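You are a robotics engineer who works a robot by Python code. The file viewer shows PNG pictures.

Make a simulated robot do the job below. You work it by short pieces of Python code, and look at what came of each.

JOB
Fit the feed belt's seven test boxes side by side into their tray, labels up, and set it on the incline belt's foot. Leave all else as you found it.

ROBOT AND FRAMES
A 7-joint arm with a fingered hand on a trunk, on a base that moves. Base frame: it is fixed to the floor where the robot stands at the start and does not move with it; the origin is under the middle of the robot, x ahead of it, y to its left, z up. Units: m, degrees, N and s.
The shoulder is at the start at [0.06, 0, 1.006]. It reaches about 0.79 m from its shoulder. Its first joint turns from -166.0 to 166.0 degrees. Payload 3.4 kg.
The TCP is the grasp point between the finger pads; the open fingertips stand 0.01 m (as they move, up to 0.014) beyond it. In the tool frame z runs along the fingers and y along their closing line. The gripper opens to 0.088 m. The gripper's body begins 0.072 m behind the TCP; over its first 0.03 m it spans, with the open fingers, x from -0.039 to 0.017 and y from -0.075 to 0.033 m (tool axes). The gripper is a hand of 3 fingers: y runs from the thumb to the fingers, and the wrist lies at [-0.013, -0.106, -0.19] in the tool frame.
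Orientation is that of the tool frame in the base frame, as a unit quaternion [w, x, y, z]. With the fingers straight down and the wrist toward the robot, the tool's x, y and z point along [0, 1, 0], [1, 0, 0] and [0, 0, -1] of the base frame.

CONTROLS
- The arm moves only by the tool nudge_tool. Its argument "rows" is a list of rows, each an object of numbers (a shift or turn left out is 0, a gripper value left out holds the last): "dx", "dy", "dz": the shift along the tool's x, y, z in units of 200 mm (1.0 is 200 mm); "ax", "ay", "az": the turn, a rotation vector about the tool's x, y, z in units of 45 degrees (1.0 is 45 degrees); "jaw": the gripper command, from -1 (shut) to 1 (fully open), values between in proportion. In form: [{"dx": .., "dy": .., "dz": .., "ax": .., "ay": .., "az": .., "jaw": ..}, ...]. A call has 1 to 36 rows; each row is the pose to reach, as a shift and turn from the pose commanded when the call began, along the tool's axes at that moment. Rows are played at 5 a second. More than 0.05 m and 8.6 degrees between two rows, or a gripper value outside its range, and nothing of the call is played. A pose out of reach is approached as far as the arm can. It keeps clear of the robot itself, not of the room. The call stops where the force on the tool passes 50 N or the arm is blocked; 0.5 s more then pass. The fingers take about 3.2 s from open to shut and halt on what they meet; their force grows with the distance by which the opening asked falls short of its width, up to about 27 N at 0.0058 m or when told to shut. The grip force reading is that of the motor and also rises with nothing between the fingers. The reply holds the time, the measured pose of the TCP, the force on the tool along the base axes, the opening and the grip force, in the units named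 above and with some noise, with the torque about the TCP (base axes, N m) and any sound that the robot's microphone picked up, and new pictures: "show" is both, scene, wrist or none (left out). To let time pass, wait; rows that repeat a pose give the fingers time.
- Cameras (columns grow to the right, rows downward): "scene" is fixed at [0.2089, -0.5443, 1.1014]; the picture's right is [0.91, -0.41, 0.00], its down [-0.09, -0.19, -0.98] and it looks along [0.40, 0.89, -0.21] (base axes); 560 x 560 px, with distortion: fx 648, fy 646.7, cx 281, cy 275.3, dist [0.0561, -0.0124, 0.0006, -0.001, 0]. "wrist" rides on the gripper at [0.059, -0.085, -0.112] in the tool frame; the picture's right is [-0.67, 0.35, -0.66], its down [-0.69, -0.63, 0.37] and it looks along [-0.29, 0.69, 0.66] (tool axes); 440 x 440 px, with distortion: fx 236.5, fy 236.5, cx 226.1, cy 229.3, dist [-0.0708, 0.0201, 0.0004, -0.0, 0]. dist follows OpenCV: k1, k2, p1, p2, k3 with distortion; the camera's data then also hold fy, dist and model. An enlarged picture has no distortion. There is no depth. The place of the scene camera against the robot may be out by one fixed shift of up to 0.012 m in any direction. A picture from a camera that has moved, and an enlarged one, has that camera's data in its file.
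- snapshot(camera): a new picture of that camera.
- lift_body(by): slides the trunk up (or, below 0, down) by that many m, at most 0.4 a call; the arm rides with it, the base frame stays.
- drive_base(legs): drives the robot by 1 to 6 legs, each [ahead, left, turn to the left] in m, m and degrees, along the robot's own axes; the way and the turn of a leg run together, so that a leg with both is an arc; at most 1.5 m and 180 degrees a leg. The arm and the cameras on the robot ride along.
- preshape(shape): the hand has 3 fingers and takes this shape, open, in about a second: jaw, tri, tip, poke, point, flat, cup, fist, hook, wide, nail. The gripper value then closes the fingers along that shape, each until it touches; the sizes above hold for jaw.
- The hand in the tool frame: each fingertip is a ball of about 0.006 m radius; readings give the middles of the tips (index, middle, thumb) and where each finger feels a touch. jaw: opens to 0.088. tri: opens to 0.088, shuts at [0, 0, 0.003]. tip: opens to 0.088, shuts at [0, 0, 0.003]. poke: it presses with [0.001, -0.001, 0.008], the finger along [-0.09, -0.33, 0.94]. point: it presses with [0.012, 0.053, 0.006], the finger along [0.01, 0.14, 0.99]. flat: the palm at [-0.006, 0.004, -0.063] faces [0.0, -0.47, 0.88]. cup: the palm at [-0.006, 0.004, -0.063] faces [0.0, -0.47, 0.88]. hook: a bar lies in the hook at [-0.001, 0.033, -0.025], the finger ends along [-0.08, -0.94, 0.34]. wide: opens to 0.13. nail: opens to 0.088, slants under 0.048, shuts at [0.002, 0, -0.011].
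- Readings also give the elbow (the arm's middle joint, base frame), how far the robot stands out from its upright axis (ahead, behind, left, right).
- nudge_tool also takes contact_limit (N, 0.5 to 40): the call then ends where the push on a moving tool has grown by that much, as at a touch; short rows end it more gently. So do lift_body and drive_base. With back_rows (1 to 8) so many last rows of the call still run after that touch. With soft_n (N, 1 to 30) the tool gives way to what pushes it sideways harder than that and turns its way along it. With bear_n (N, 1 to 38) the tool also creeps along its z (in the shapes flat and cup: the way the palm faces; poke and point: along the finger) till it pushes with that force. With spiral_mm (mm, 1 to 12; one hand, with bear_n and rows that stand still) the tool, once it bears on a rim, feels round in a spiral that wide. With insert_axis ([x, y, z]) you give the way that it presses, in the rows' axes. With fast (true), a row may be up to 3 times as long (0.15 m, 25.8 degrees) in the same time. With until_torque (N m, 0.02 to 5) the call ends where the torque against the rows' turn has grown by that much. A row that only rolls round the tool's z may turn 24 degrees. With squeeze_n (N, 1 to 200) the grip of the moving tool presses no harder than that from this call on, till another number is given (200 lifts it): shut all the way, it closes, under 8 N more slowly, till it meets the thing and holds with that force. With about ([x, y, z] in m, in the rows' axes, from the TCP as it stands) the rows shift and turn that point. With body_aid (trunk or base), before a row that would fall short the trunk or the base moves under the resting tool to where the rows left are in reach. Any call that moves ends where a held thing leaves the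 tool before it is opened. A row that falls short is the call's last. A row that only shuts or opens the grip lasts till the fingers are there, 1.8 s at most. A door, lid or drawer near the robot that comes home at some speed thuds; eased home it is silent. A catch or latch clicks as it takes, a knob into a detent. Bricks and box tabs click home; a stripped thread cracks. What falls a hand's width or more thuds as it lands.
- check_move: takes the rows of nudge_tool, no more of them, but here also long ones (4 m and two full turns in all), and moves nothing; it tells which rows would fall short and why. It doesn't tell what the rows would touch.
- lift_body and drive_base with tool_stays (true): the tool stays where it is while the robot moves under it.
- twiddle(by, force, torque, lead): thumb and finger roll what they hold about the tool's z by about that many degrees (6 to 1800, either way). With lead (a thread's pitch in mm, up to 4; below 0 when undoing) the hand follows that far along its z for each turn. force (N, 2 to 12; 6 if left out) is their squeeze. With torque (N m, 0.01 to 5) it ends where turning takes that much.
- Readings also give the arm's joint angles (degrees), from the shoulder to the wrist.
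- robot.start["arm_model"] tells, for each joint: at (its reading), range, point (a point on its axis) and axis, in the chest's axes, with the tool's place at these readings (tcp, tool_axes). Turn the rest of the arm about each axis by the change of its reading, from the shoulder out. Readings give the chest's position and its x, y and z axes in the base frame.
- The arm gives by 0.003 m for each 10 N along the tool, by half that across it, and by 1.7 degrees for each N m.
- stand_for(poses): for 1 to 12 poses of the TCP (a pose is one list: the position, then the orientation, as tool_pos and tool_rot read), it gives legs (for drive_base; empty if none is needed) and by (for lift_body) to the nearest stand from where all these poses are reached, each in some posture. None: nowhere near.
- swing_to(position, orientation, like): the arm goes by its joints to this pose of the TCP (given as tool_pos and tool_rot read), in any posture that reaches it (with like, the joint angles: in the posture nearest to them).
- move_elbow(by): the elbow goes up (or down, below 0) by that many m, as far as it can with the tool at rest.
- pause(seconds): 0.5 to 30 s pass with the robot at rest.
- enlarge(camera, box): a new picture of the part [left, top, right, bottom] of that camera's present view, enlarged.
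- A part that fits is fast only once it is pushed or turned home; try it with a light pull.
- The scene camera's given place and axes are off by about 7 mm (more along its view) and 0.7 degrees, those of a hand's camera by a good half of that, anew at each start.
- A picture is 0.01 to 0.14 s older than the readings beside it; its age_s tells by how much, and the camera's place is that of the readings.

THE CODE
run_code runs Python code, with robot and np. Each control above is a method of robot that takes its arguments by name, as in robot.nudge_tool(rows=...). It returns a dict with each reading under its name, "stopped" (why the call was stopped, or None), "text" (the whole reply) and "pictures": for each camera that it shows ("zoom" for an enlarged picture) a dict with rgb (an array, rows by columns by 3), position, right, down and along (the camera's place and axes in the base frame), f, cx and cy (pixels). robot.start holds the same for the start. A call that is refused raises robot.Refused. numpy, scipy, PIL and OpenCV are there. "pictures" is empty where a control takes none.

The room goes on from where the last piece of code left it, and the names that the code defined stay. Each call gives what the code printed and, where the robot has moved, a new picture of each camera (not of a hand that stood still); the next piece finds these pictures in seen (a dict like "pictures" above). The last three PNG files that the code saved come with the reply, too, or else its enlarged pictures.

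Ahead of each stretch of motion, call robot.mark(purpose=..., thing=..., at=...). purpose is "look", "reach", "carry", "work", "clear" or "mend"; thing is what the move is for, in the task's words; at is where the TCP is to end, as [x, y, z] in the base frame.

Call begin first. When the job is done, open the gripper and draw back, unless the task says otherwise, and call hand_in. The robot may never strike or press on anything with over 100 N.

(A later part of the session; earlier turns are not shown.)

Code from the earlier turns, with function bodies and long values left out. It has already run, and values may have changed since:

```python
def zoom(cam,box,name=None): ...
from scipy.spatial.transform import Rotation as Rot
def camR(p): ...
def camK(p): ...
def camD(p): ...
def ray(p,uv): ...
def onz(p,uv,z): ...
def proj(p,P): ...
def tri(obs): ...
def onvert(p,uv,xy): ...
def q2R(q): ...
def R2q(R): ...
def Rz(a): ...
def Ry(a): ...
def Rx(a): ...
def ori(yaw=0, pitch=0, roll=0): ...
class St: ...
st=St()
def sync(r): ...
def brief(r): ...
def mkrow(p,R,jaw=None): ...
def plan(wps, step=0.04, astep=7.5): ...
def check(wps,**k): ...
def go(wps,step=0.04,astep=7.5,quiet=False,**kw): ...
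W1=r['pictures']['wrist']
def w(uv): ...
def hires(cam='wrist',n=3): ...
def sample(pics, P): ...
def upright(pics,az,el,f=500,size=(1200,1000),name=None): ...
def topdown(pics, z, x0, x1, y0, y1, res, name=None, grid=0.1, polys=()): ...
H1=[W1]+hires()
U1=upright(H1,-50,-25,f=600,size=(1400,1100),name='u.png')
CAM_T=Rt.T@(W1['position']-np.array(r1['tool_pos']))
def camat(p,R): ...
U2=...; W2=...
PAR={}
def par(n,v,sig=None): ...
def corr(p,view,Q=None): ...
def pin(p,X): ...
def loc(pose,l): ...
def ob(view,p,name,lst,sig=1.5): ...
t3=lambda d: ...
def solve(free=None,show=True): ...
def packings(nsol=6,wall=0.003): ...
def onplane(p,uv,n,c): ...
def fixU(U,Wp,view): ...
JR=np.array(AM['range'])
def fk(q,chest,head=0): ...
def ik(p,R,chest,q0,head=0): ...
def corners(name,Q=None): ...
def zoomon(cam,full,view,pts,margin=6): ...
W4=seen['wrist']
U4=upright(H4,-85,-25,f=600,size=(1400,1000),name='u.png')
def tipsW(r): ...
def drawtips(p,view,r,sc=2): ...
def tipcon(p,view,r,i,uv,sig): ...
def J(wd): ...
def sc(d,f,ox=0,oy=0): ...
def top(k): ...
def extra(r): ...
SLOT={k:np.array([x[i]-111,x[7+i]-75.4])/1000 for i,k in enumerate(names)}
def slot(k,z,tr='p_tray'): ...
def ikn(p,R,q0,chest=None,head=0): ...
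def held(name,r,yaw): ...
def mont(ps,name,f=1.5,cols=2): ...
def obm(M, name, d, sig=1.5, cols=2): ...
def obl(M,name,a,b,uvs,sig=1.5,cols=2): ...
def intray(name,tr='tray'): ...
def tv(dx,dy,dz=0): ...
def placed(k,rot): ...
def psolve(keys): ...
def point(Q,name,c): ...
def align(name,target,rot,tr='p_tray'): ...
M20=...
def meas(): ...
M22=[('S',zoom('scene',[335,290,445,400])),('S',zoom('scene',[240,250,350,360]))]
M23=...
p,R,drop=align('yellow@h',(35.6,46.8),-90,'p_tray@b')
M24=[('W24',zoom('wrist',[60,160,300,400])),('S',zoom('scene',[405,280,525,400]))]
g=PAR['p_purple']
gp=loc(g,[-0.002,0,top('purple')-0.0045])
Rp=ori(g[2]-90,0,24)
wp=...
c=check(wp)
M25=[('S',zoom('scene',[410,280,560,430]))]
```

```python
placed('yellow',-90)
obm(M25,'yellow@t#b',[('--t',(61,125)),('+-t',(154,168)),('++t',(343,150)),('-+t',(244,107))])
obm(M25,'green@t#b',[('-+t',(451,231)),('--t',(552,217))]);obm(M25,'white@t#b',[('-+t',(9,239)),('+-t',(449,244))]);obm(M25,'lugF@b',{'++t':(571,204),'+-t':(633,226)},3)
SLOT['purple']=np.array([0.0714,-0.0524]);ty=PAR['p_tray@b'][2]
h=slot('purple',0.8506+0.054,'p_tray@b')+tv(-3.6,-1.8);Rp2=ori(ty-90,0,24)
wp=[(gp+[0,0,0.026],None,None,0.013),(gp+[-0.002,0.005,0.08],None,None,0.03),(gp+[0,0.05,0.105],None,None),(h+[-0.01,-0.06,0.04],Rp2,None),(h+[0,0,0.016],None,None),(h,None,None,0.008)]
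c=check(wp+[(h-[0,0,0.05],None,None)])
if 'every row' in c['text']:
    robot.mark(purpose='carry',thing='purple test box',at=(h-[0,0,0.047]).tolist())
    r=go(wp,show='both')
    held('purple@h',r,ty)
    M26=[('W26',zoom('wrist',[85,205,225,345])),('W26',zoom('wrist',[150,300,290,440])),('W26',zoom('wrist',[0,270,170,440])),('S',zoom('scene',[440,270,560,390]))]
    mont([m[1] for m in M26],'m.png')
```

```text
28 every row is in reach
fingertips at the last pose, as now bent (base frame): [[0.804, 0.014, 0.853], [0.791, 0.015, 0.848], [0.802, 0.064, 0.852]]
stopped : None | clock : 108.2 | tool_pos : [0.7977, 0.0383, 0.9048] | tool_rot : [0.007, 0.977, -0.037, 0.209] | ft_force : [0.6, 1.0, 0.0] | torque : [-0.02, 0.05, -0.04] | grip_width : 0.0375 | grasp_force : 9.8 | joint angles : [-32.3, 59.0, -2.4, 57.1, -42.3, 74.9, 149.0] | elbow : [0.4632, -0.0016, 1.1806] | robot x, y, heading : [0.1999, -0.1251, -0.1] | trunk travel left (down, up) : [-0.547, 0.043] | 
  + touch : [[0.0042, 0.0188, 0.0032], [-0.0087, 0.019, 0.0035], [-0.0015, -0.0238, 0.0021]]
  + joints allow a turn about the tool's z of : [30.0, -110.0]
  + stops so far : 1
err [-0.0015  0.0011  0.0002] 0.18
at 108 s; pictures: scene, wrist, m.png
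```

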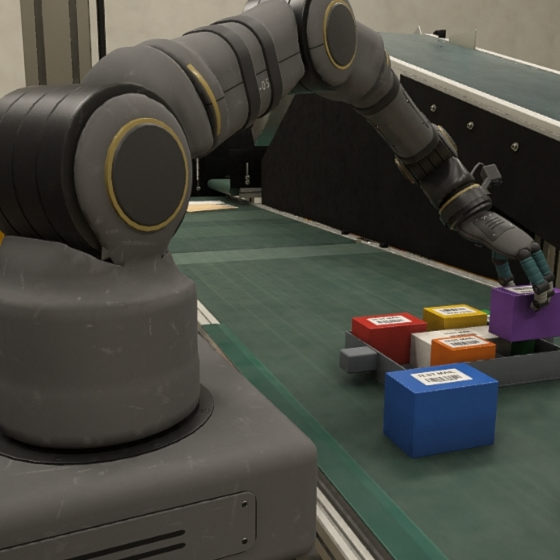

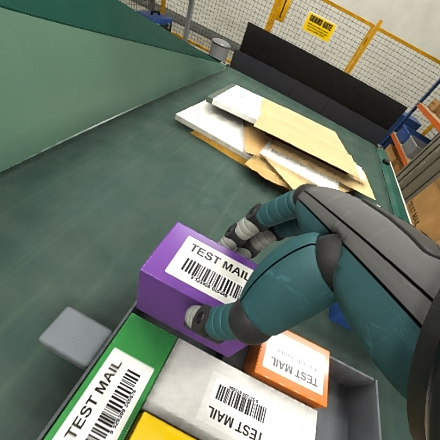

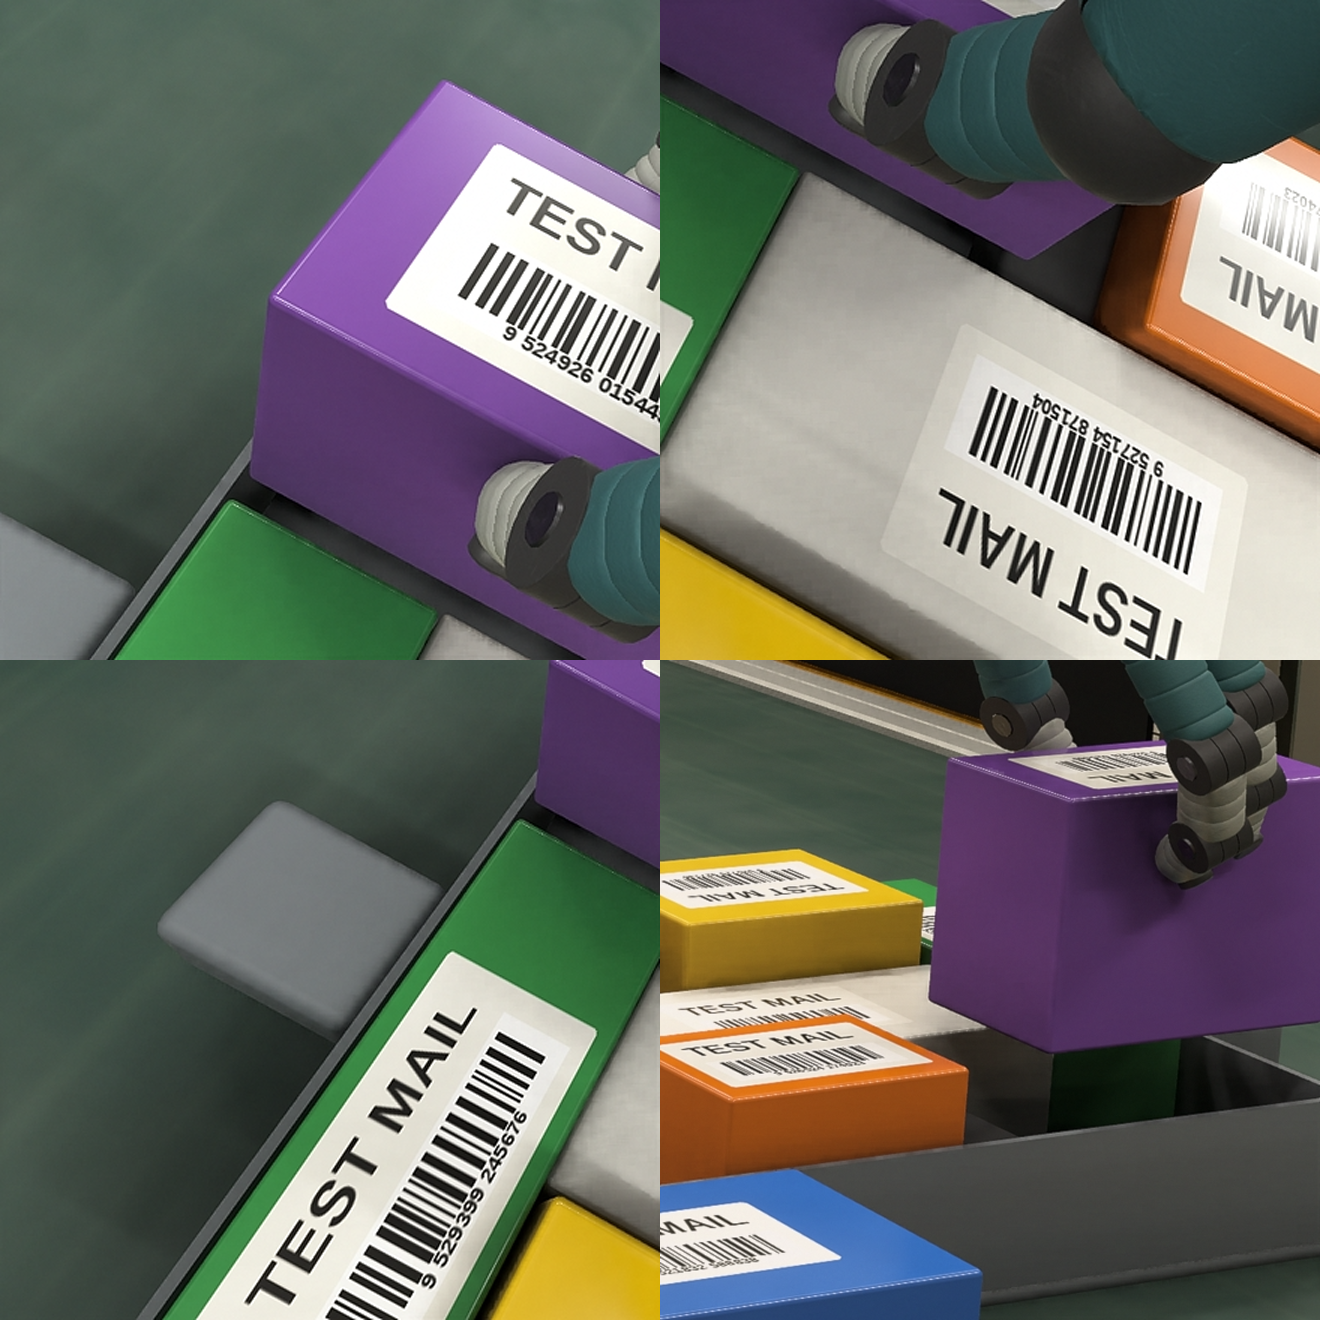

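```python
obm(M26,'purple@h',[('++t',(270,294)),('+-t',(445,78)),('++b',(249,476)),('-+b',(1030,262)),('-+t',(949,758)),('--t',(1072,801)),('-+b',(928,1000)),('--b',(1050,1053))])
obl(M26,'purple@h','--t','+-t',[(1319,778),(659,195)]);obl(M26,'purple@h','--b','+-b',[(1319,1022)])
obm(M26,'green@t#b',[('--t',(231,498)),('-+t',(438,613))]);obl(M26,'tray@b','+-t','++t',[(251,439),(82,659),(137,1319)],2);obl(M26,'in@b','+-t','++t',[(249,456),(94,659),(153,1319)],3)
obl(M26,'white@t#b','+-t','--t',[(820,181),(1310,445)]);obm(M26,'orange@t#b',[('++t',(1145,327)),('+-t',(969,1069))]);obm(M26,'yellow@t#b',[('++t',(552,1194)),('++t',(924,901))],2)
psolve(['p_tray','p_tray@b','p_purple@h','d_purple','blkB','W26']);intray('green@t');intray('white@t');intray('yellow@t');intray('purple@h','tray@b')
```

```text
d_purple [0.0751 0.0418 0.0573] +- [0.0002 0.0002 0.0002]
p_tray [ 0.7354  0.0964 -4.1762] +- [0.0003 0.0003 0.0853]
blkB [0.0222 0.0196 0.0448 0.0326] +- [0.0003 0.0005 0.0004 0.0004]
p_tray@b [ 0.7358  0.0965 -4.2485] +- [0.0003 0.0003 0.1189]
p_purple@h [ 0.8017  0.0395 -4.0132  0.9131  0.2854  0.3055] +- [0.0004 0.0004 0.2646 0.0009 0.2868 0.2189]
W26 [ 0.0001 -0.0003  0.0004  0.0464  0.0202  0.0026] +- [0.0005 0.0005 0.0005 0.1094 0.1079 0.1033]
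bad S0 red (-1, -1, 0) [-6.4573  0.6049]
rms 0.7193633649492882
green@t bottom centre [89.8437 23.0563  3.6946] top centre [89.8437 23.0563 48.8553] yaw 89.9 
  X [ 71.2 108.5] Y [-28.1  74.2] inner [110.9  75.6]
white@t bottom centre [10.9503 -5.4933  3.6946] top centre [10.9503 -5.4933 44.8979] yaw -0.18 
  X [-48.8  70.7] Y [-29.3  18.3] inner [110.9  75.6]
yellow@t bottom centre [35.5652 46.3446  3.6946] top centre [35.5652 46.3446 60.8241] yaw -90.93 
  X [ 1.5 69.6] Y [19.6 73.1] inner [110.9  75.6]
purple@h bottom centre [ 69.6293 -51.6811  53.889 ] top centre [ 69.955  -51.9429 111.1612] yaw 0.24 
  X [ 32.  107.2] Y [-72.7 -30.6] inner [110.9  75.6]
at 108 s; pictures: none, as the robot has not moved
```

```python
p,R,drop=align('purple@h',(71.4,-52.3),0,'p_tray@b')
r=go([(p+[0,0,-0.001],R,None,0.004),(p+[0,0,-0.003],R,None,0.004),(p+[0,0,-0.025],R,None,0.004),(p+[0,0,-drop+0.005],R,None,0.005)],contact_limit=2.5,show='both')
M27=[('W27',zoom('wrist',[60,190,300,430])),('S',zoom('scene',[440,280,560,400]))]
mont([m[1] for m in M27],'m.png')
```

```text
shift [-0.0067  0.617   0.1863] drop 0.05019442967235336
stopped : None | clock : 111.7 | tool_pos : [0.7993, 0.0382, 0.8595] | tool_rot : [0.009, 0.976, -0.042, 0.212] | ft_force : [-0.8, -0.4, 0.5] | torque : [0.0, -0.03, 0.05] | grip_width : 0.0375 | grasp_force : 10.0 | joint angles : [-32.9, 65.0, -3.3, 55.2, -42.4, 72.1, 152.5] | elbow : [0.4705, 0.0091, 1.1574] | robot x, y, heading : [0.1999, -0.1251, -0.1] | trunk travel left (down, up) : [-0.547, 0.043] | 
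  + touch : [[0.0034, 0.0189, 0.0034], [-0.0091, 0.0188, 0.0032], [-0.001, -0.0236, 0.0025]]
  + joints allow a turn about the tool's z of : [30.0, -100.0]
  + stops so far : 1
err [ 0.0001  0.0004 -0.0001] 0.48
at 112 s; pictures: scene, wrist, m.png
```

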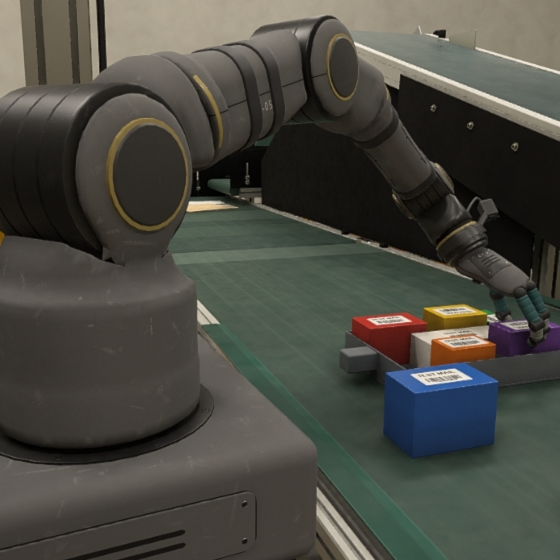

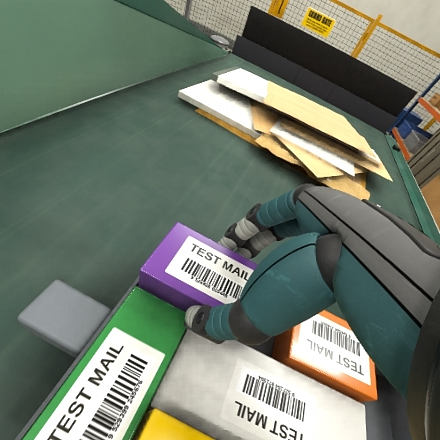

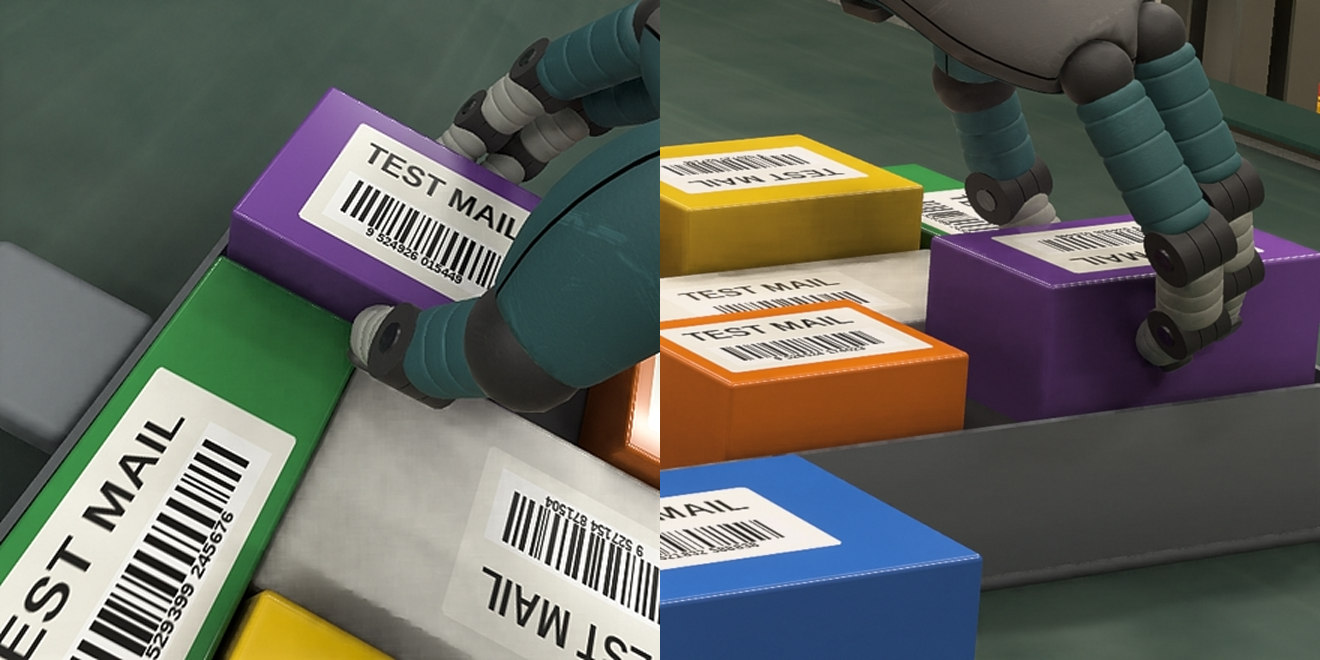

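```python
robot.mark(purpose='clear',thing='purple test box',at=(st.p+[0,0,0.05]).tolist())
r=go([(None,None,J(0.056))],quiet=True)
g=PAR['p_blue'];gb=loc(g,[0,0,top('blue')-0.0045]);Rb=ori(g[2]-90,0,0);print(g,PAR['d_blue'])
wp=[(st.p+[0,0,0.018],None,None),(st.p+[-0.005,-0.003,0.055],None,None),(gb+[0.015,0.008,0.055],Rb,J(0.078)),(gb+[0,0,0.018],None,None,0.03),(gb,None,None,0.009)]
SLOT['blue']=np.array([-0.0808,-0.0290]);h=slot('blue',gb[2]+0.063,'p_tray@b')
wp2=[(gb+[0,0,0.026],None,None,0.013),(gb+[0.002,0.005,0.072],ori(-86),None,0.03),(h+[-0.005,-0.012,0.016],ori(ty-2),None),(h,ori(ty),None,0.011)]
c=check(wp+wp2+[(h-[0,0,0.06],None,None)])
if 'every row' in c['text']:
    robot.mark(purpose='reach',thing='blue test box',at=gb.tolist())
    r=go(wp)
    if not r['stopped']:
        r=go([(None,None,-1)],squeeze_n=10,show='wrist');print(r['fingertips'])
M28=[('S',zoom('scene',[410,280,560,430]))];mont([m[1] for m in M28],'m.png')
```

```text
[ 0.5938 -0.0638 -4.3863] [0.0918 0.0552 0.0651]
31 every row is in reach
fingertips at the last pose, as now bent (base frame): [[0.687, 0.076, 0.862], [0.686, 0.061, 0.862], [0.618, 0.076, 0.863]]
stopped : None | clock : 116.0 | tool_pos : [0.5944, -0.0653, 0.8605] | tool_rot : [0.0, 0.999, -0.039, 0.003] | ft_force : [0.3, -0.6, 0.9] | torque : [0.04, 0.0, 0.02] | grip_width : 0.0777 | grasp_force : 0.2 | joint angles : [-26.5, 30.1, 0.8, 114.0, -35.8, 62.4, 146.2] | elbow : [0.4036, -0.0544, 1.2838] | robot x, y, heading : [0.1999, -0.1251, -0.1] | trunk travel left (down, up) : [-0.547, 0.043] | 
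  + joints allow a turn about the tool's z of : [120.0, -80.0]
  + stops so far : 1
err [ 0.0006 -0.0015 -0.0021] 0.35
stopped : None | clock : 117.7 | tool_pos : [0.5944, -0.065, 0.8604] | tool_rot : [0.0, 0.999, -0.039, 0.002] | ft_force : [-0.4, -0.2, -0.8] | torque : [0.02, -0.03, 0.02] | grip_width : 0.0503 | grasp_force : 10.0 | joint angles : [-26.5, 30.1, 0.8, 114.0, -35.7, 62.4, 146.2] | elbow : [0.4036, -0.0544, 1.2838] | robot x, y, heading : [0.1999, -0.1251, -0.1] | trunk travel left (down, up) : [-0.547, 0.043] | 
  + mean force : [0.07, -0.26, -0.01]
  + touch : [[0.0053, 0.0268, 0.0028], [-0.0092, 0.0275, 0.0037], [-0.0004, -0.0279, 0.0026]]
  + joints allow a turn about the tool's z of : [120.0, -80.0]
  + stops so far : 1
err [ 0.0006 -0.0012 -0.0022] 0.24
[[0.0048, 0.0311, 0.0025], [-0.0095, 0.0321, 0.0025], [-0.0006, -0.0318, 0.003]]
at 118 s; pictures: scene, wrist, m.png
```

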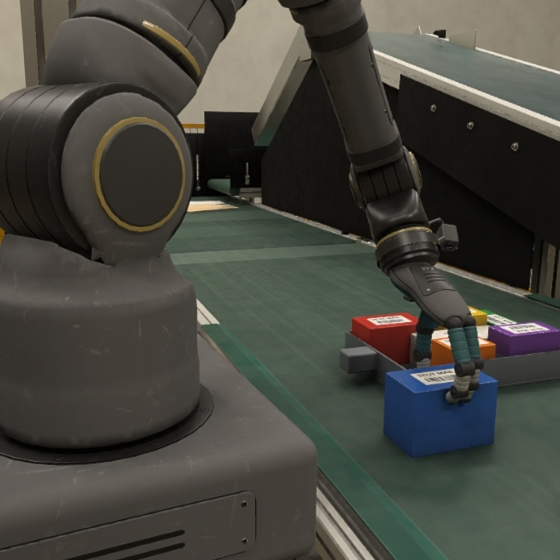

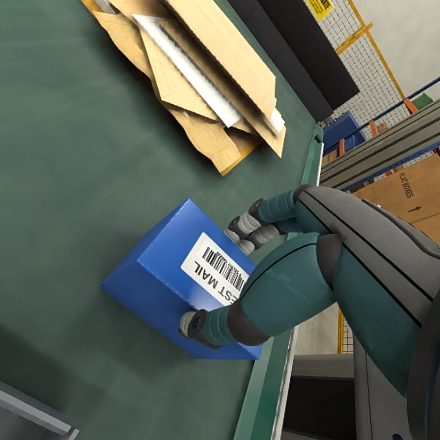

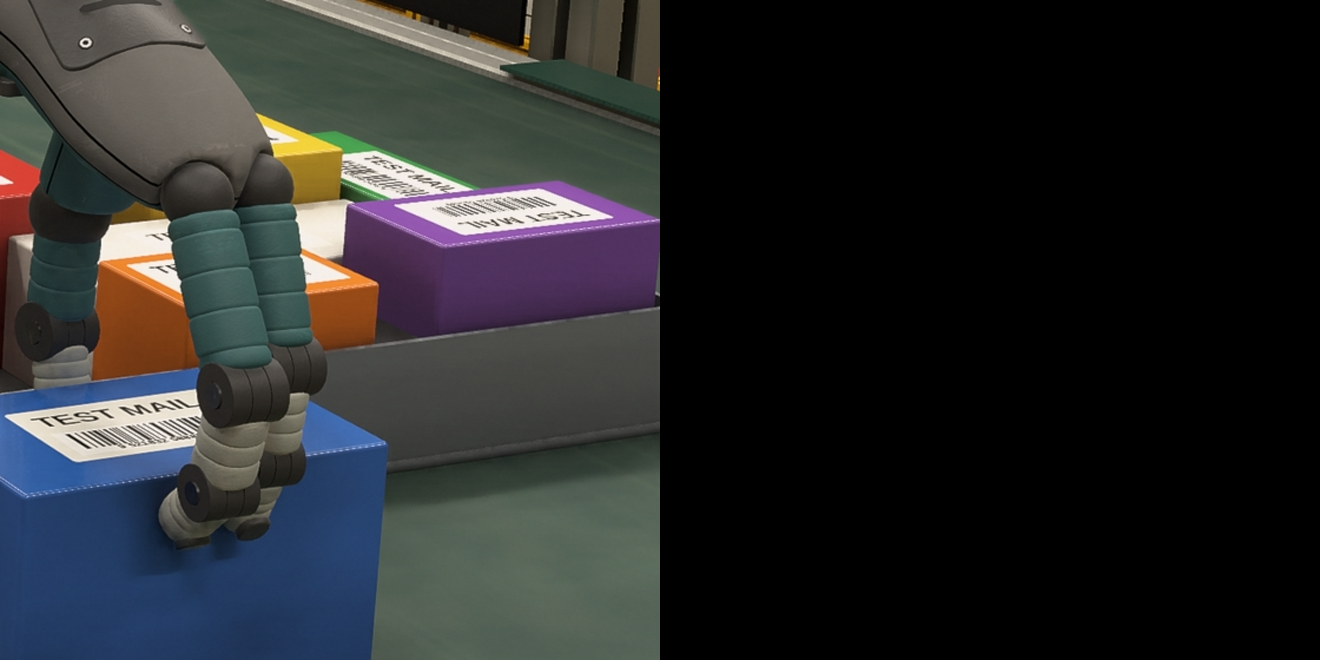

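```python
placed('purple',0)
obm(M28,'purple@t#b',[('-+t',(347,206)),('--t',(444,248)),('++t',(557,180))])
robot.mark(purpose='carry',thing='blue test box',at=(h-[0,0,0.06]).tolist())
r=go(wp2+[(None,None,None)]*3,show='both')
held('blue@h',r,ty+90)
M29=[('W29',zoom('wrist',[75,185,225,335])),('W29',zoom('wrist',[150,290,300,440])),('W29',zoom('wrist',[0,130,200,330])),('S',zoom('scene',[340,265,470,395]))]
mont([m[1] for m in M29],'m.png')
```

```text
stopped : None | clock : 121.8 | tool_pos : [0.6519, 0.0744, 0.9235] | tool_rot : [-0.002, 0.734, 0.679, 0.003] | ft_force : [0.5, 0.5, -1.5] | torque : [-0.02, 0.0, -0.01] | grip_width : 0.0503 | grasp_force : 10.3 | joint angles : [-27.4, 16.5, 7.4, 119.9, -63.6, 26.7, 92.7] | elbow : [0.3536, -0.074, 1.3147] | robot x, y, heading : [0.1999, -0.1251, -0.1] | trunk travel left (down, up) : [-0.547, 0.043] | 
  + mean force : [0.47, 0.36, -0.93]
  + touch : [[0.005, 0.027, 0.0026], [-0.0091, 0.0269, 0.0038], [0.0, -0.0283, 0.003]]
  + joints allow a turn about the tool's z of : [140.0, -20.0]
  + stops so far : 1
err [-0.0012  0.0008 -0.0021] 0.43
at 122 s; pictures: scene, wrist, m.png
```

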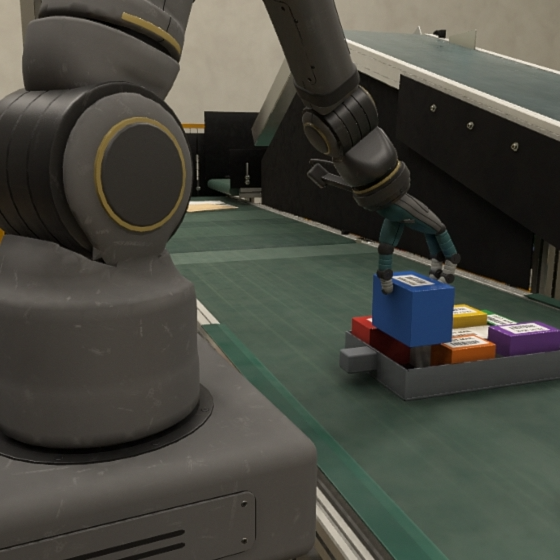

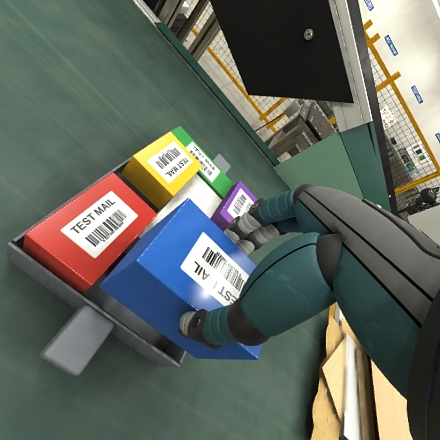

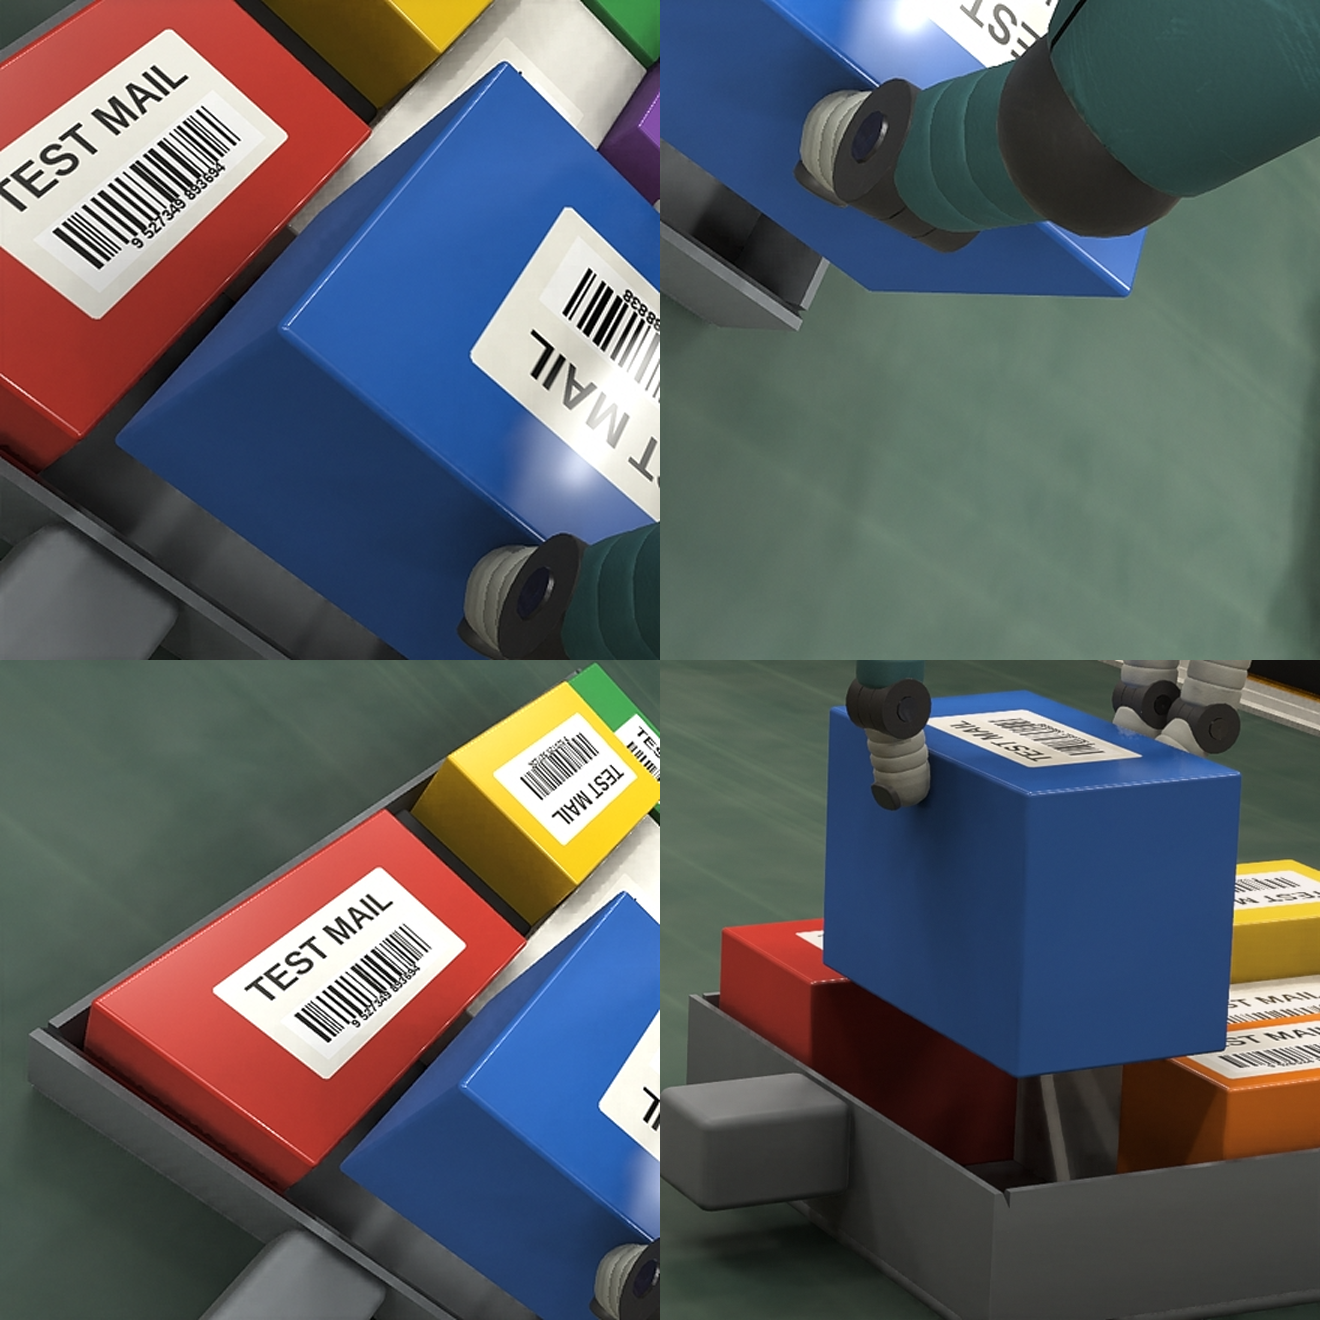

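```python
obm(M29,'blue@h',[('++t',(277,328)),('+-t',(504,58)),('++b',(112,441)),('-+b',(868,291)),('-+t',(1132,298)),('++t',(829,708)),('+-t',(1029,690)),('--t',(1243,771)),('-+t',(1027,796)),('++b',(822,964)),('-+b',(1019,1078)),('--b',(1227,1049))])
obm(M29,'red@t#b',[('--t',(80,440)),('+-t',(373,128)),('-+t',(91,1001)),('++t',(386,807)),('-+t',(723,928)),('--t',(814,984))])
obm(M29,'tray@b',[('--t',(798,331)),('-+t',(29,1033)),('-+t',(690,994)),('--t',(994,1194))])
obm(M29,'yellow@t#b',[('--t',(444,757)),('-+t',(566,680)),('+-t',(438,54))]);obm(M29,'orange@t#b',{'--t':(1226,1091)});obm(M29,'white@t#b',{'-+t':(287,225)},2)
psolve(['p_tray','p_tray@b','p_blue@h','d_blue','d_tray','W29']);intray('red@t');intray('orange@t');intray('purple@t');intray('blue@h','tray@b')
```

```text
d_blue [0.092  0.0552 0.0652] +- [0.0002 0.0002 0.0002]
p_tray [ 0.7354  0.0963 -4.1612] +- [0.0003 0.0003 0.084 ]
d_tray [0.228  0.1574 0.0377 0.0031 0.0037] +- [0.0004 0.0003 0.0002 0.0001 0.0002]
p_tray@b [ 0.7358  0.0964 -4.2189] +- [0.0003 0.0003 0.1004]
p_blue@h [ 0.6528  0.0727 85.8472  0.9306  0.1302 -0.7698] +- [0.0004 0.0004 0.1847 0.0009 0.1716 0.1983]
W29 [0.     0.0001 0.0007 0.0219 0.0025 0.0336] +- [0.0004 0.0004 0.0004 0.0954 0.0959 0.0934]
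bad S0 red (-1, -1, 0) [-6.4678  0.6567]
rms 0.7126720324656277
red@t bottom centre [-66.5283  45.6703   3.6984] top centre [-66.5283  45.6703  56.9487] yaw -0.49 
  X [-108.4  -24.7] Y [19.3 72. ] inner [110.9  75.6]
orange@t bottom centre [-20.1196 -52.4362   3.6984] top centre [-20.1196 -52.4362  52.9282] yaw 0.54 
  X [-50.9  10.6] Y [-73.8 -31.1] inner [110.9  75.6]
purple@t bottom centre [ 69.2502 -51.6405   3.6984] top centre [ 69.2502 -51.6405  60.9774] yaw 0.44 
  X [ 31.6 106.9] Y [-72.8 -30.5] inner [110.9  75.6]
blue@h bottom centre [-80.1537 -29.5681  63.483 ] top centre [-81.0162 -29.7803 128.6702] yaw 90.07 
  X [-107.8  -52.5] Y [-75.6  16.5] inner [110.9  75.6]
at 122 s; pictures: none, as the robot has not moved
```

```python
p,R,drop=align('blue@h',(-81.2,-29.2),90,'p_tray@b')
p2=p+tv(0.7,1.9)
r=go([(p+[0,0,-0.002],R,None,0.004),(p+[0,0,-0.012],R,None,0.004),(p2+[0,0,-0.017],R,None,0.003),(p2+[0,0,-0.033],R,None,0.004),(p2+[0,0,-drop+0.003],R,None,0.005)],contact_limit=3,show='both')
M30=[('W30',zoom('wrist',[30,160,300,430])),('S',zoom('scene',[335,280,475,420]))]
mont([m[1] for m in M30],'m.png')
```

```text
shift [-1.4262  1.4092 -2.0602] drop 0.059784521514778845
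stopped : None | clock : 125.5 | tool_pos : [0.6538, 0.0766, 0.8677] | tool_rot : [-0.004, 0.735, 0.679, -0.002] | ft_force : [-0.3, -0.5, -0.6] | torque : [-0.01, 0.01, -0.01] | grip_width : 0.0507 | grasp_force : 10.1 | joint angles : [-29.9, 26.2, 5.1, 119.2, -80.5, 24.2, 111.4] | elbow : [0.3869, -0.0517, 1.292] | robot x, y, heading : [0.1999, -0.1251, -0.1] | trunk travel left (down, up) : [-0.547, 0.043] | 
  + touch : [[0.0053, 0.0269, 0.0034], [-0.0089, 0.0272, 0.0035], [0.0008, -0.0288, 0.0037]]
  + joints allow a turn about the tool's z of : [150.0, -360.0]
  + stops so far : 1
err [ 0.0013 -0.0002  0.001 ] 0.44
at 126 s; pictures: scene, wrist, m.png
```

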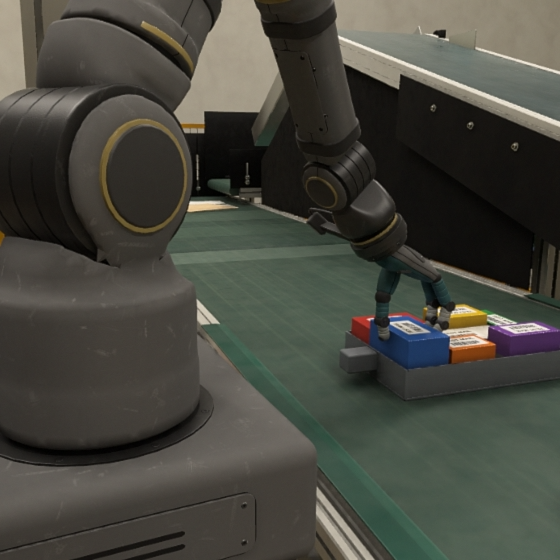

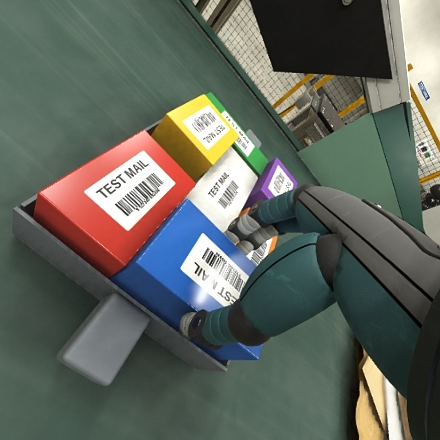

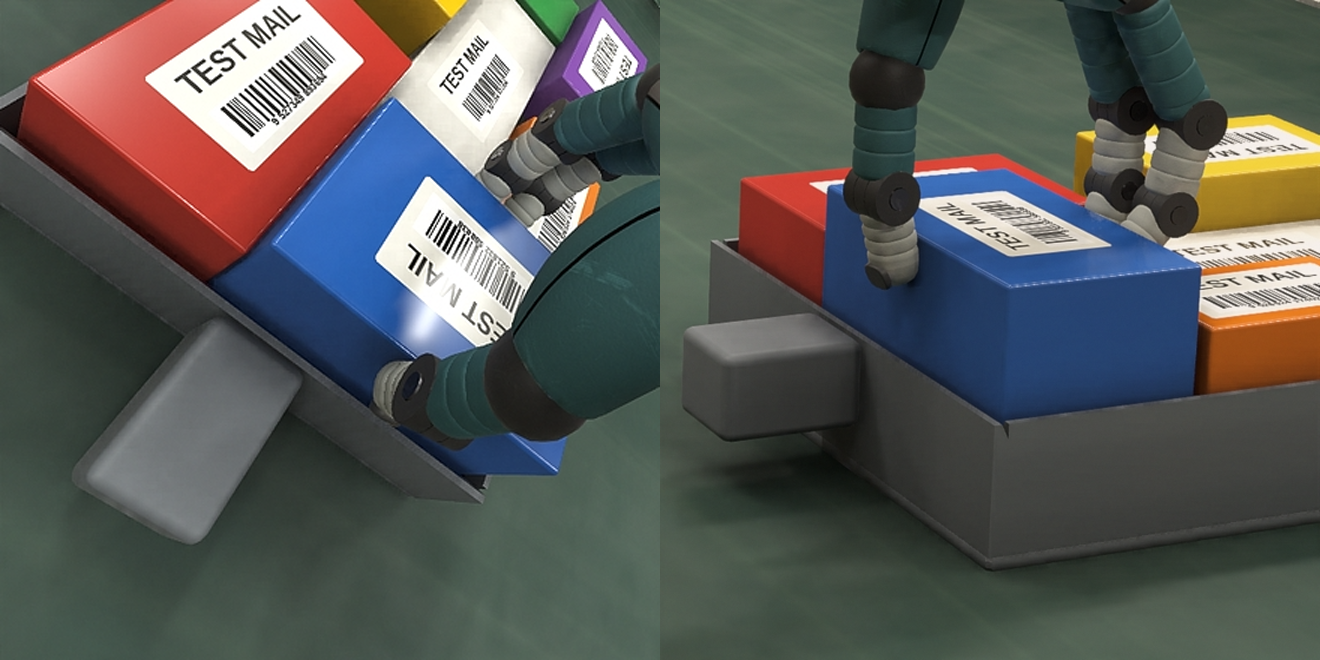

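```python
robot.mark(purpose='clear',thing='blue test box',at=(st.p+[-0.02,0.005,0.06]).tolist())
r=go([(None,None,J(0.070))],quiet=True)
r=go([(st.p+[0,0,0.02],None,None),(st.p+[-0.02,0.005,0.06],None,None,0.025)],show='both')
M31=[('W31',zoom('wrist',[0,100,290,390])),('S',zoom('scene',[335,245,560,470]))]
mont([m[1] for m in M31],'m.png')
```

```text
stopped : None | clock : 128.1 | tool_pos : [0.6317, 0.0809, 0.9255] | tool_rot : [-0.003, 0.735, 0.679, -0.003] | ft_force : [-0.4, 0.0, 0.1] | torque : [0.0, 0.02, 0.02] | grip_width : 0.0714 | grasp_force : 0.1 | joint angles : [-27.0, 14.4, 11.0, 122.3, -63.3, 29.2, 94.6] | elbow : [0.3423, -0.0786, 1.3177] | robot x, y, heading : [0.1999, -0.1251, -0.1] | trunk travel left (down, up) : [-0.547, 0.043] | 
  + joints allow a turn about the tool's z of : [160.0, -20.0]
  + stops so far : 1
err [-0.0008 -0.0009 -0.0012] 0.34
at 128 s; pictures: scene, wrist, m.png
```

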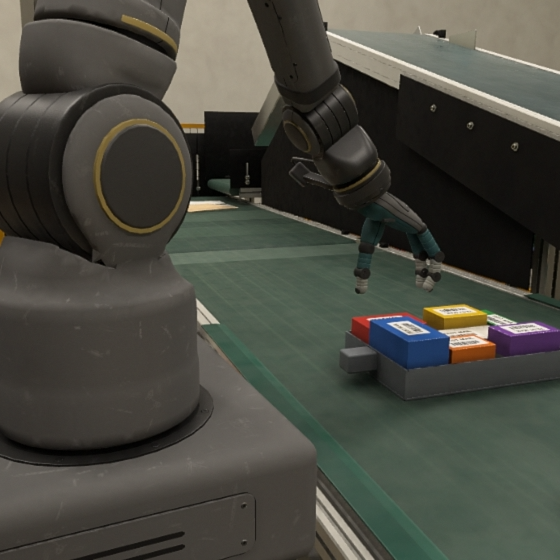

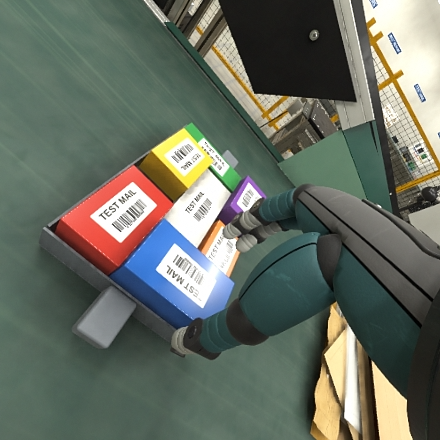

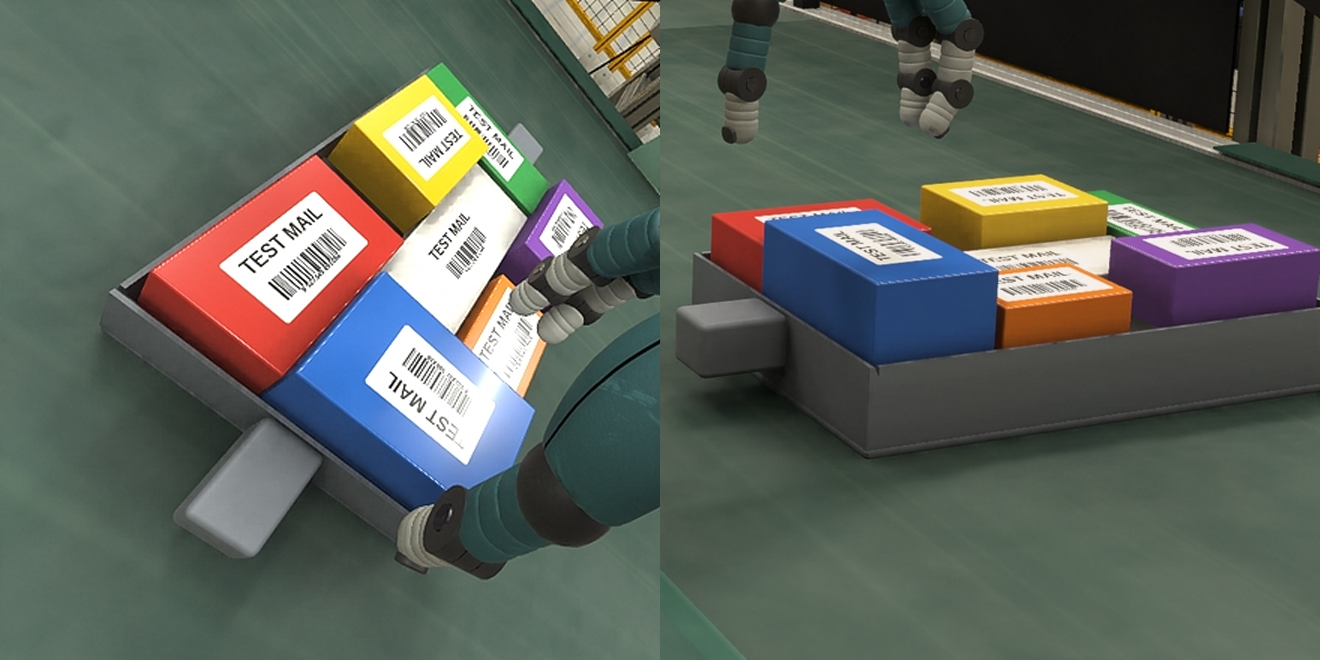

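```python
placed('blue',90)
obm(M31,'blue@t#b',[('++t',(296,369)),('+-t',(386,268)),('--t',(536,410)),('++t',(763,220)),('-+t',(877,284)),('--t',(999,271))])
obm(M31,'tray@b',[('-+t',(108,291)),('-+t',(693,254)),('--t',(870,367)),('--b',(868,458))])
obl(M30,'lugN@b','-+t','--t',[(100,492),(180,538)],4);obl(M30,'lugN@b','--t','+-t',[(218,520),(297,392)],3)
obl(M20,'lugN@b','-+t','++t',[(245,695),(400,787)],3);obl(M20,'lugN@b','-+t','--t',[(200,692),(85,800)],3);obl(M20,'lugN@b','--b','+-b',[(115,870),(275,960)],3)
obl(M22,'lugN@b','--b','+-b',[(100,500),(235,484)],2);obl(M22,'lugN@b','-+b','--b',[(36,467),(70,494)],2)
psolve(['p_tray@b','lug','zb','d_tray']);intray('blue@t')
ch=np.array(r['chest position']);qn=np.array(r['joint angles']);ty=PAR['p_tray@b'][2]
Rg=ori(ty+180,-88);pg=loc(PAR['p_tray@b'],[-0.126,0,0.86])
rng=np.random.default_rng(0);S_=[]
for i in range(24):
    q,e,el=ik(pg,Rg,ch,rng.uniform(JR[:,0],JR[:,1])*0.8)
    if e<1 and not any(np.abs(q-a).max()<10 for a in S_): S_.append(q);print(q,el)
cU1=fixU(U1,W1,'W1');cU4=fixU(U4,W4,'W4');cU2=fixU(U2,W2,'W2')
V1=upright(H1,-28,-17,f=1300,size=(1400,800),name='u.png')
```

```text
zb [0.802] +- [0.001]
d_tray [0.228  0.1575 0.0377 0.0031 0.0037] +- [0.0004 0.0003 0.0002 0.0001 0.0002]
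lug [0.0392 0.0269 0.0146 0.0371] +- [0.0003 0.0005 0.0003 0.0004]
p_tray@b [ 0.7357  0.0963 -4.1626] +- [0.0003 0.0003 0.0945]
bad S0 red (-1, -1, 0) [-6.4678  0.6429]
rms 0.708426507283374
blue@t bottom centre [-81.4127 -26.3157   3.7199] top centre [-81.4127 -26.3157  68.9069] yaw 89.9 
  X [-109.1  -53.7] Y [-72.4  19.8] inner [110.9  75.6]
[ 65. -64. 122. 126. 143.  -2. 123.] [0.1856 0.1039 1.1709]
[ -25.   44.   33.  126. -113.   63.  -29.] [ 0.4347 -0.0264  1.242 ]
[ 65. -65. 122. 126. -27.   2. -67.] [0.1841 0.1042 1.1691]
[ -65.   38.   -8.  126. -102.   41.  -20.] [0.3429 0.0385 1.2592]
[ -39.   39.   19.  126. -109.   55.  -25.] [ 0.4013 -0.0002  1.2548]
[ 65. -64. 123. 126. -43.   3. -51.] [0.1866 0.1037 1.1721]
[ -52.   37.    6.  126. -105.   48.  -22.] [0.3726 0.0198 1.2595]
[-122.   76.  -65.  126.  -97.  -10.   11.] [0.1528 0.1062 1.1232]
[-25.  44.  33. 126.  67. -63. 152.] [ 0.4344 -0.026   1.2421]
[ 66. -63. 123. 126. 121.  -4. 144.] [0.1909 0.1029 1.177 ]
[-115.   65.  -58.  126.  161.   -2.  106.] [0.1832 0.1044 1.168 ]
[ 66. -63. 123. 126. 131.  -3. 134.] [0.1879 0.1035 1.1735]
[-115.   65.  -58.  126.  -27.    2.  -67.] [0.184  0.1043 1.169 ]
[ 155.  -44. -147.  126.   67.  -63.  151.] [ 0.4354 -0.027   1.2415]
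[-43.  38.  15. 126.  72. -52. 156.] [0.3925 0.0063 1.2568]
[ 58. -76. 115. 126. -96. -11.  11.] [0.1515 0.106  1.1206]
at 128 s; pictures: u.png
```

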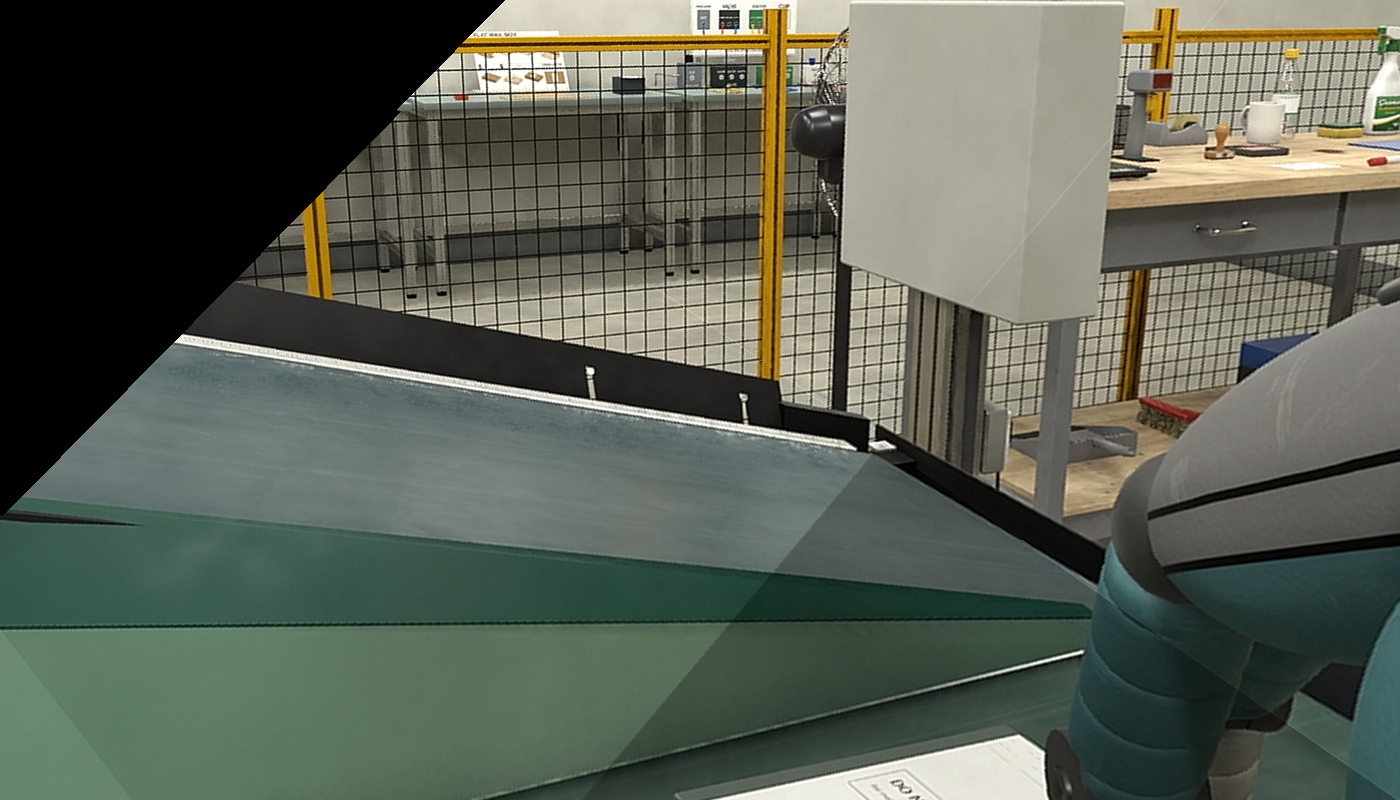

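```python
Rg=ori(ty+180,-85);pp=loc(PAR['p_tray@b'],[-0.178,0,0.925])
qa=np.array(r['joint angles']);qb,e=ikn(pp,Rg,[-39,35,19,126,-109,55,-25]);print(qa,qb,e)
wp=[];p0,R0_,_=fk(qa,ch);p1,R1_,_=fk(qb,ch)
for t in np.linspace(0,1,25)[1:]:
    p,R,pts=fk(qa+(qb-qa)*t,ch);R=Rot.from_matrix(R).as_matrix()
    pl=st.p+(pp-st.p)*min(1,t*1.3)+np.array([0,0,0.02*np.sin(np.pi*t)-0.03*t**3])
    wp.append((pl,R if t<1 else Rg,min(1,st.jaw+t*1.0)))
    if len(wp)%3==0: print(pl,'finger',pl+R@[0,.06,0],'thumb',pl+R@[0,-.057,0],'cam',pl+R@CAM_T,'wrist',pl+R@[-.013,-.106,-.19])
wp.append((loc(PAR['p_tray@b'],[-0.174,0,0.872]),Rg,1,0.012))
c=check(wp+[(loc(PAR['p_tray@b'],[-0.126,0,0.858]),Rg,1),(loc(PAR['p_tray@b'],[-0.126,0,0.96]),ori(ty+180,-110),1)],astep=8.4)
```

```text
[-27.   14.4  11.  122.3 -63.3  29.2  94.6] [-39.4  21.2  27.  134.  -89.4  52.6 -36.7] 0.0
[0.6204 0.0863 0.934 ] finger [0.6789 0.0994 0.931 ] thumb [0.5649 0.0738 0.9369] cam [0.5234 0.1527 1.0343] wrist [0.5189 0.0984 1.1265]
[0.6084 0.0907 0.9398] finger [0.6602 0.1194 0.9302] thumb [0.5591 0.0635 0.949 ] cam [0.4942 0.1484 1.0266] wrist [0.5047 0.1199 1.1294]
[0.5963 0.0952 0.9428] finger [0.6373 0.1345 0.9235] thumb [0.5573 0.0578 0.9611] cam [0.4686 0.1363 1.0195] wrist [0.4853 0.1386 1.1253]
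[0.5842 0.0997 0.9419] finger [0.612  0.1432 0.9114] thumb [0.5577 0.0583 0.9708] cam [0.4485 0.1192 1.0131] wrist [0.4615 0.1526 1.1141]
[0.5721 0.1041 0.9365] finger [0.5867 0.1448 0.8949] thumb [0.5583 0.0654 0.976 ] cam [0.4349 0.1004 1.0074] wrist [0.435  0.1602 1.0963]
[0.56   0.1086 0.9265] finger [0.5635 0.14   0.8755] thumb [0.5567 0.0788 0.975 ] cam [0.4276 0.0834 1.002 ] wrist [0.4075 0.161  1.0731]
[0.5582 0.1093 0.9126] finger [0.5547 0.1265 0.8552] thumb [0.5615 0.0929 0.9671] cam [0.4354 0.0673 0.9964] wrist [0.3912 0.1512 1.0462]
[0.5582 0.1093 0.895 ] finger [0.553  0.1097 0.8352] thumb [0.5631 0.1088 0.9518] cam [0.4477 0.0571 0.9896] wrist [0.3795 0.1351 1.0171]
31 would fall short: row 24, 25, 26, 27, 28, 29, 30, 31 (row 24: joint 2, 6, 7 at its end (1 is at the shoulder); short by 0.002 m and 99.0 degrees; another posture of the arm reaches the last pose; with body_aid the robot looks for a place from which the rows are in reach)
fingertips at the last pose, as now bent (base frame): [[0.627, 0.099, 0.923], [0.629, 0.113, 0.922], [0.599, 0.106, 1.0]]
at 128 s; pictures: scene, wrist
```

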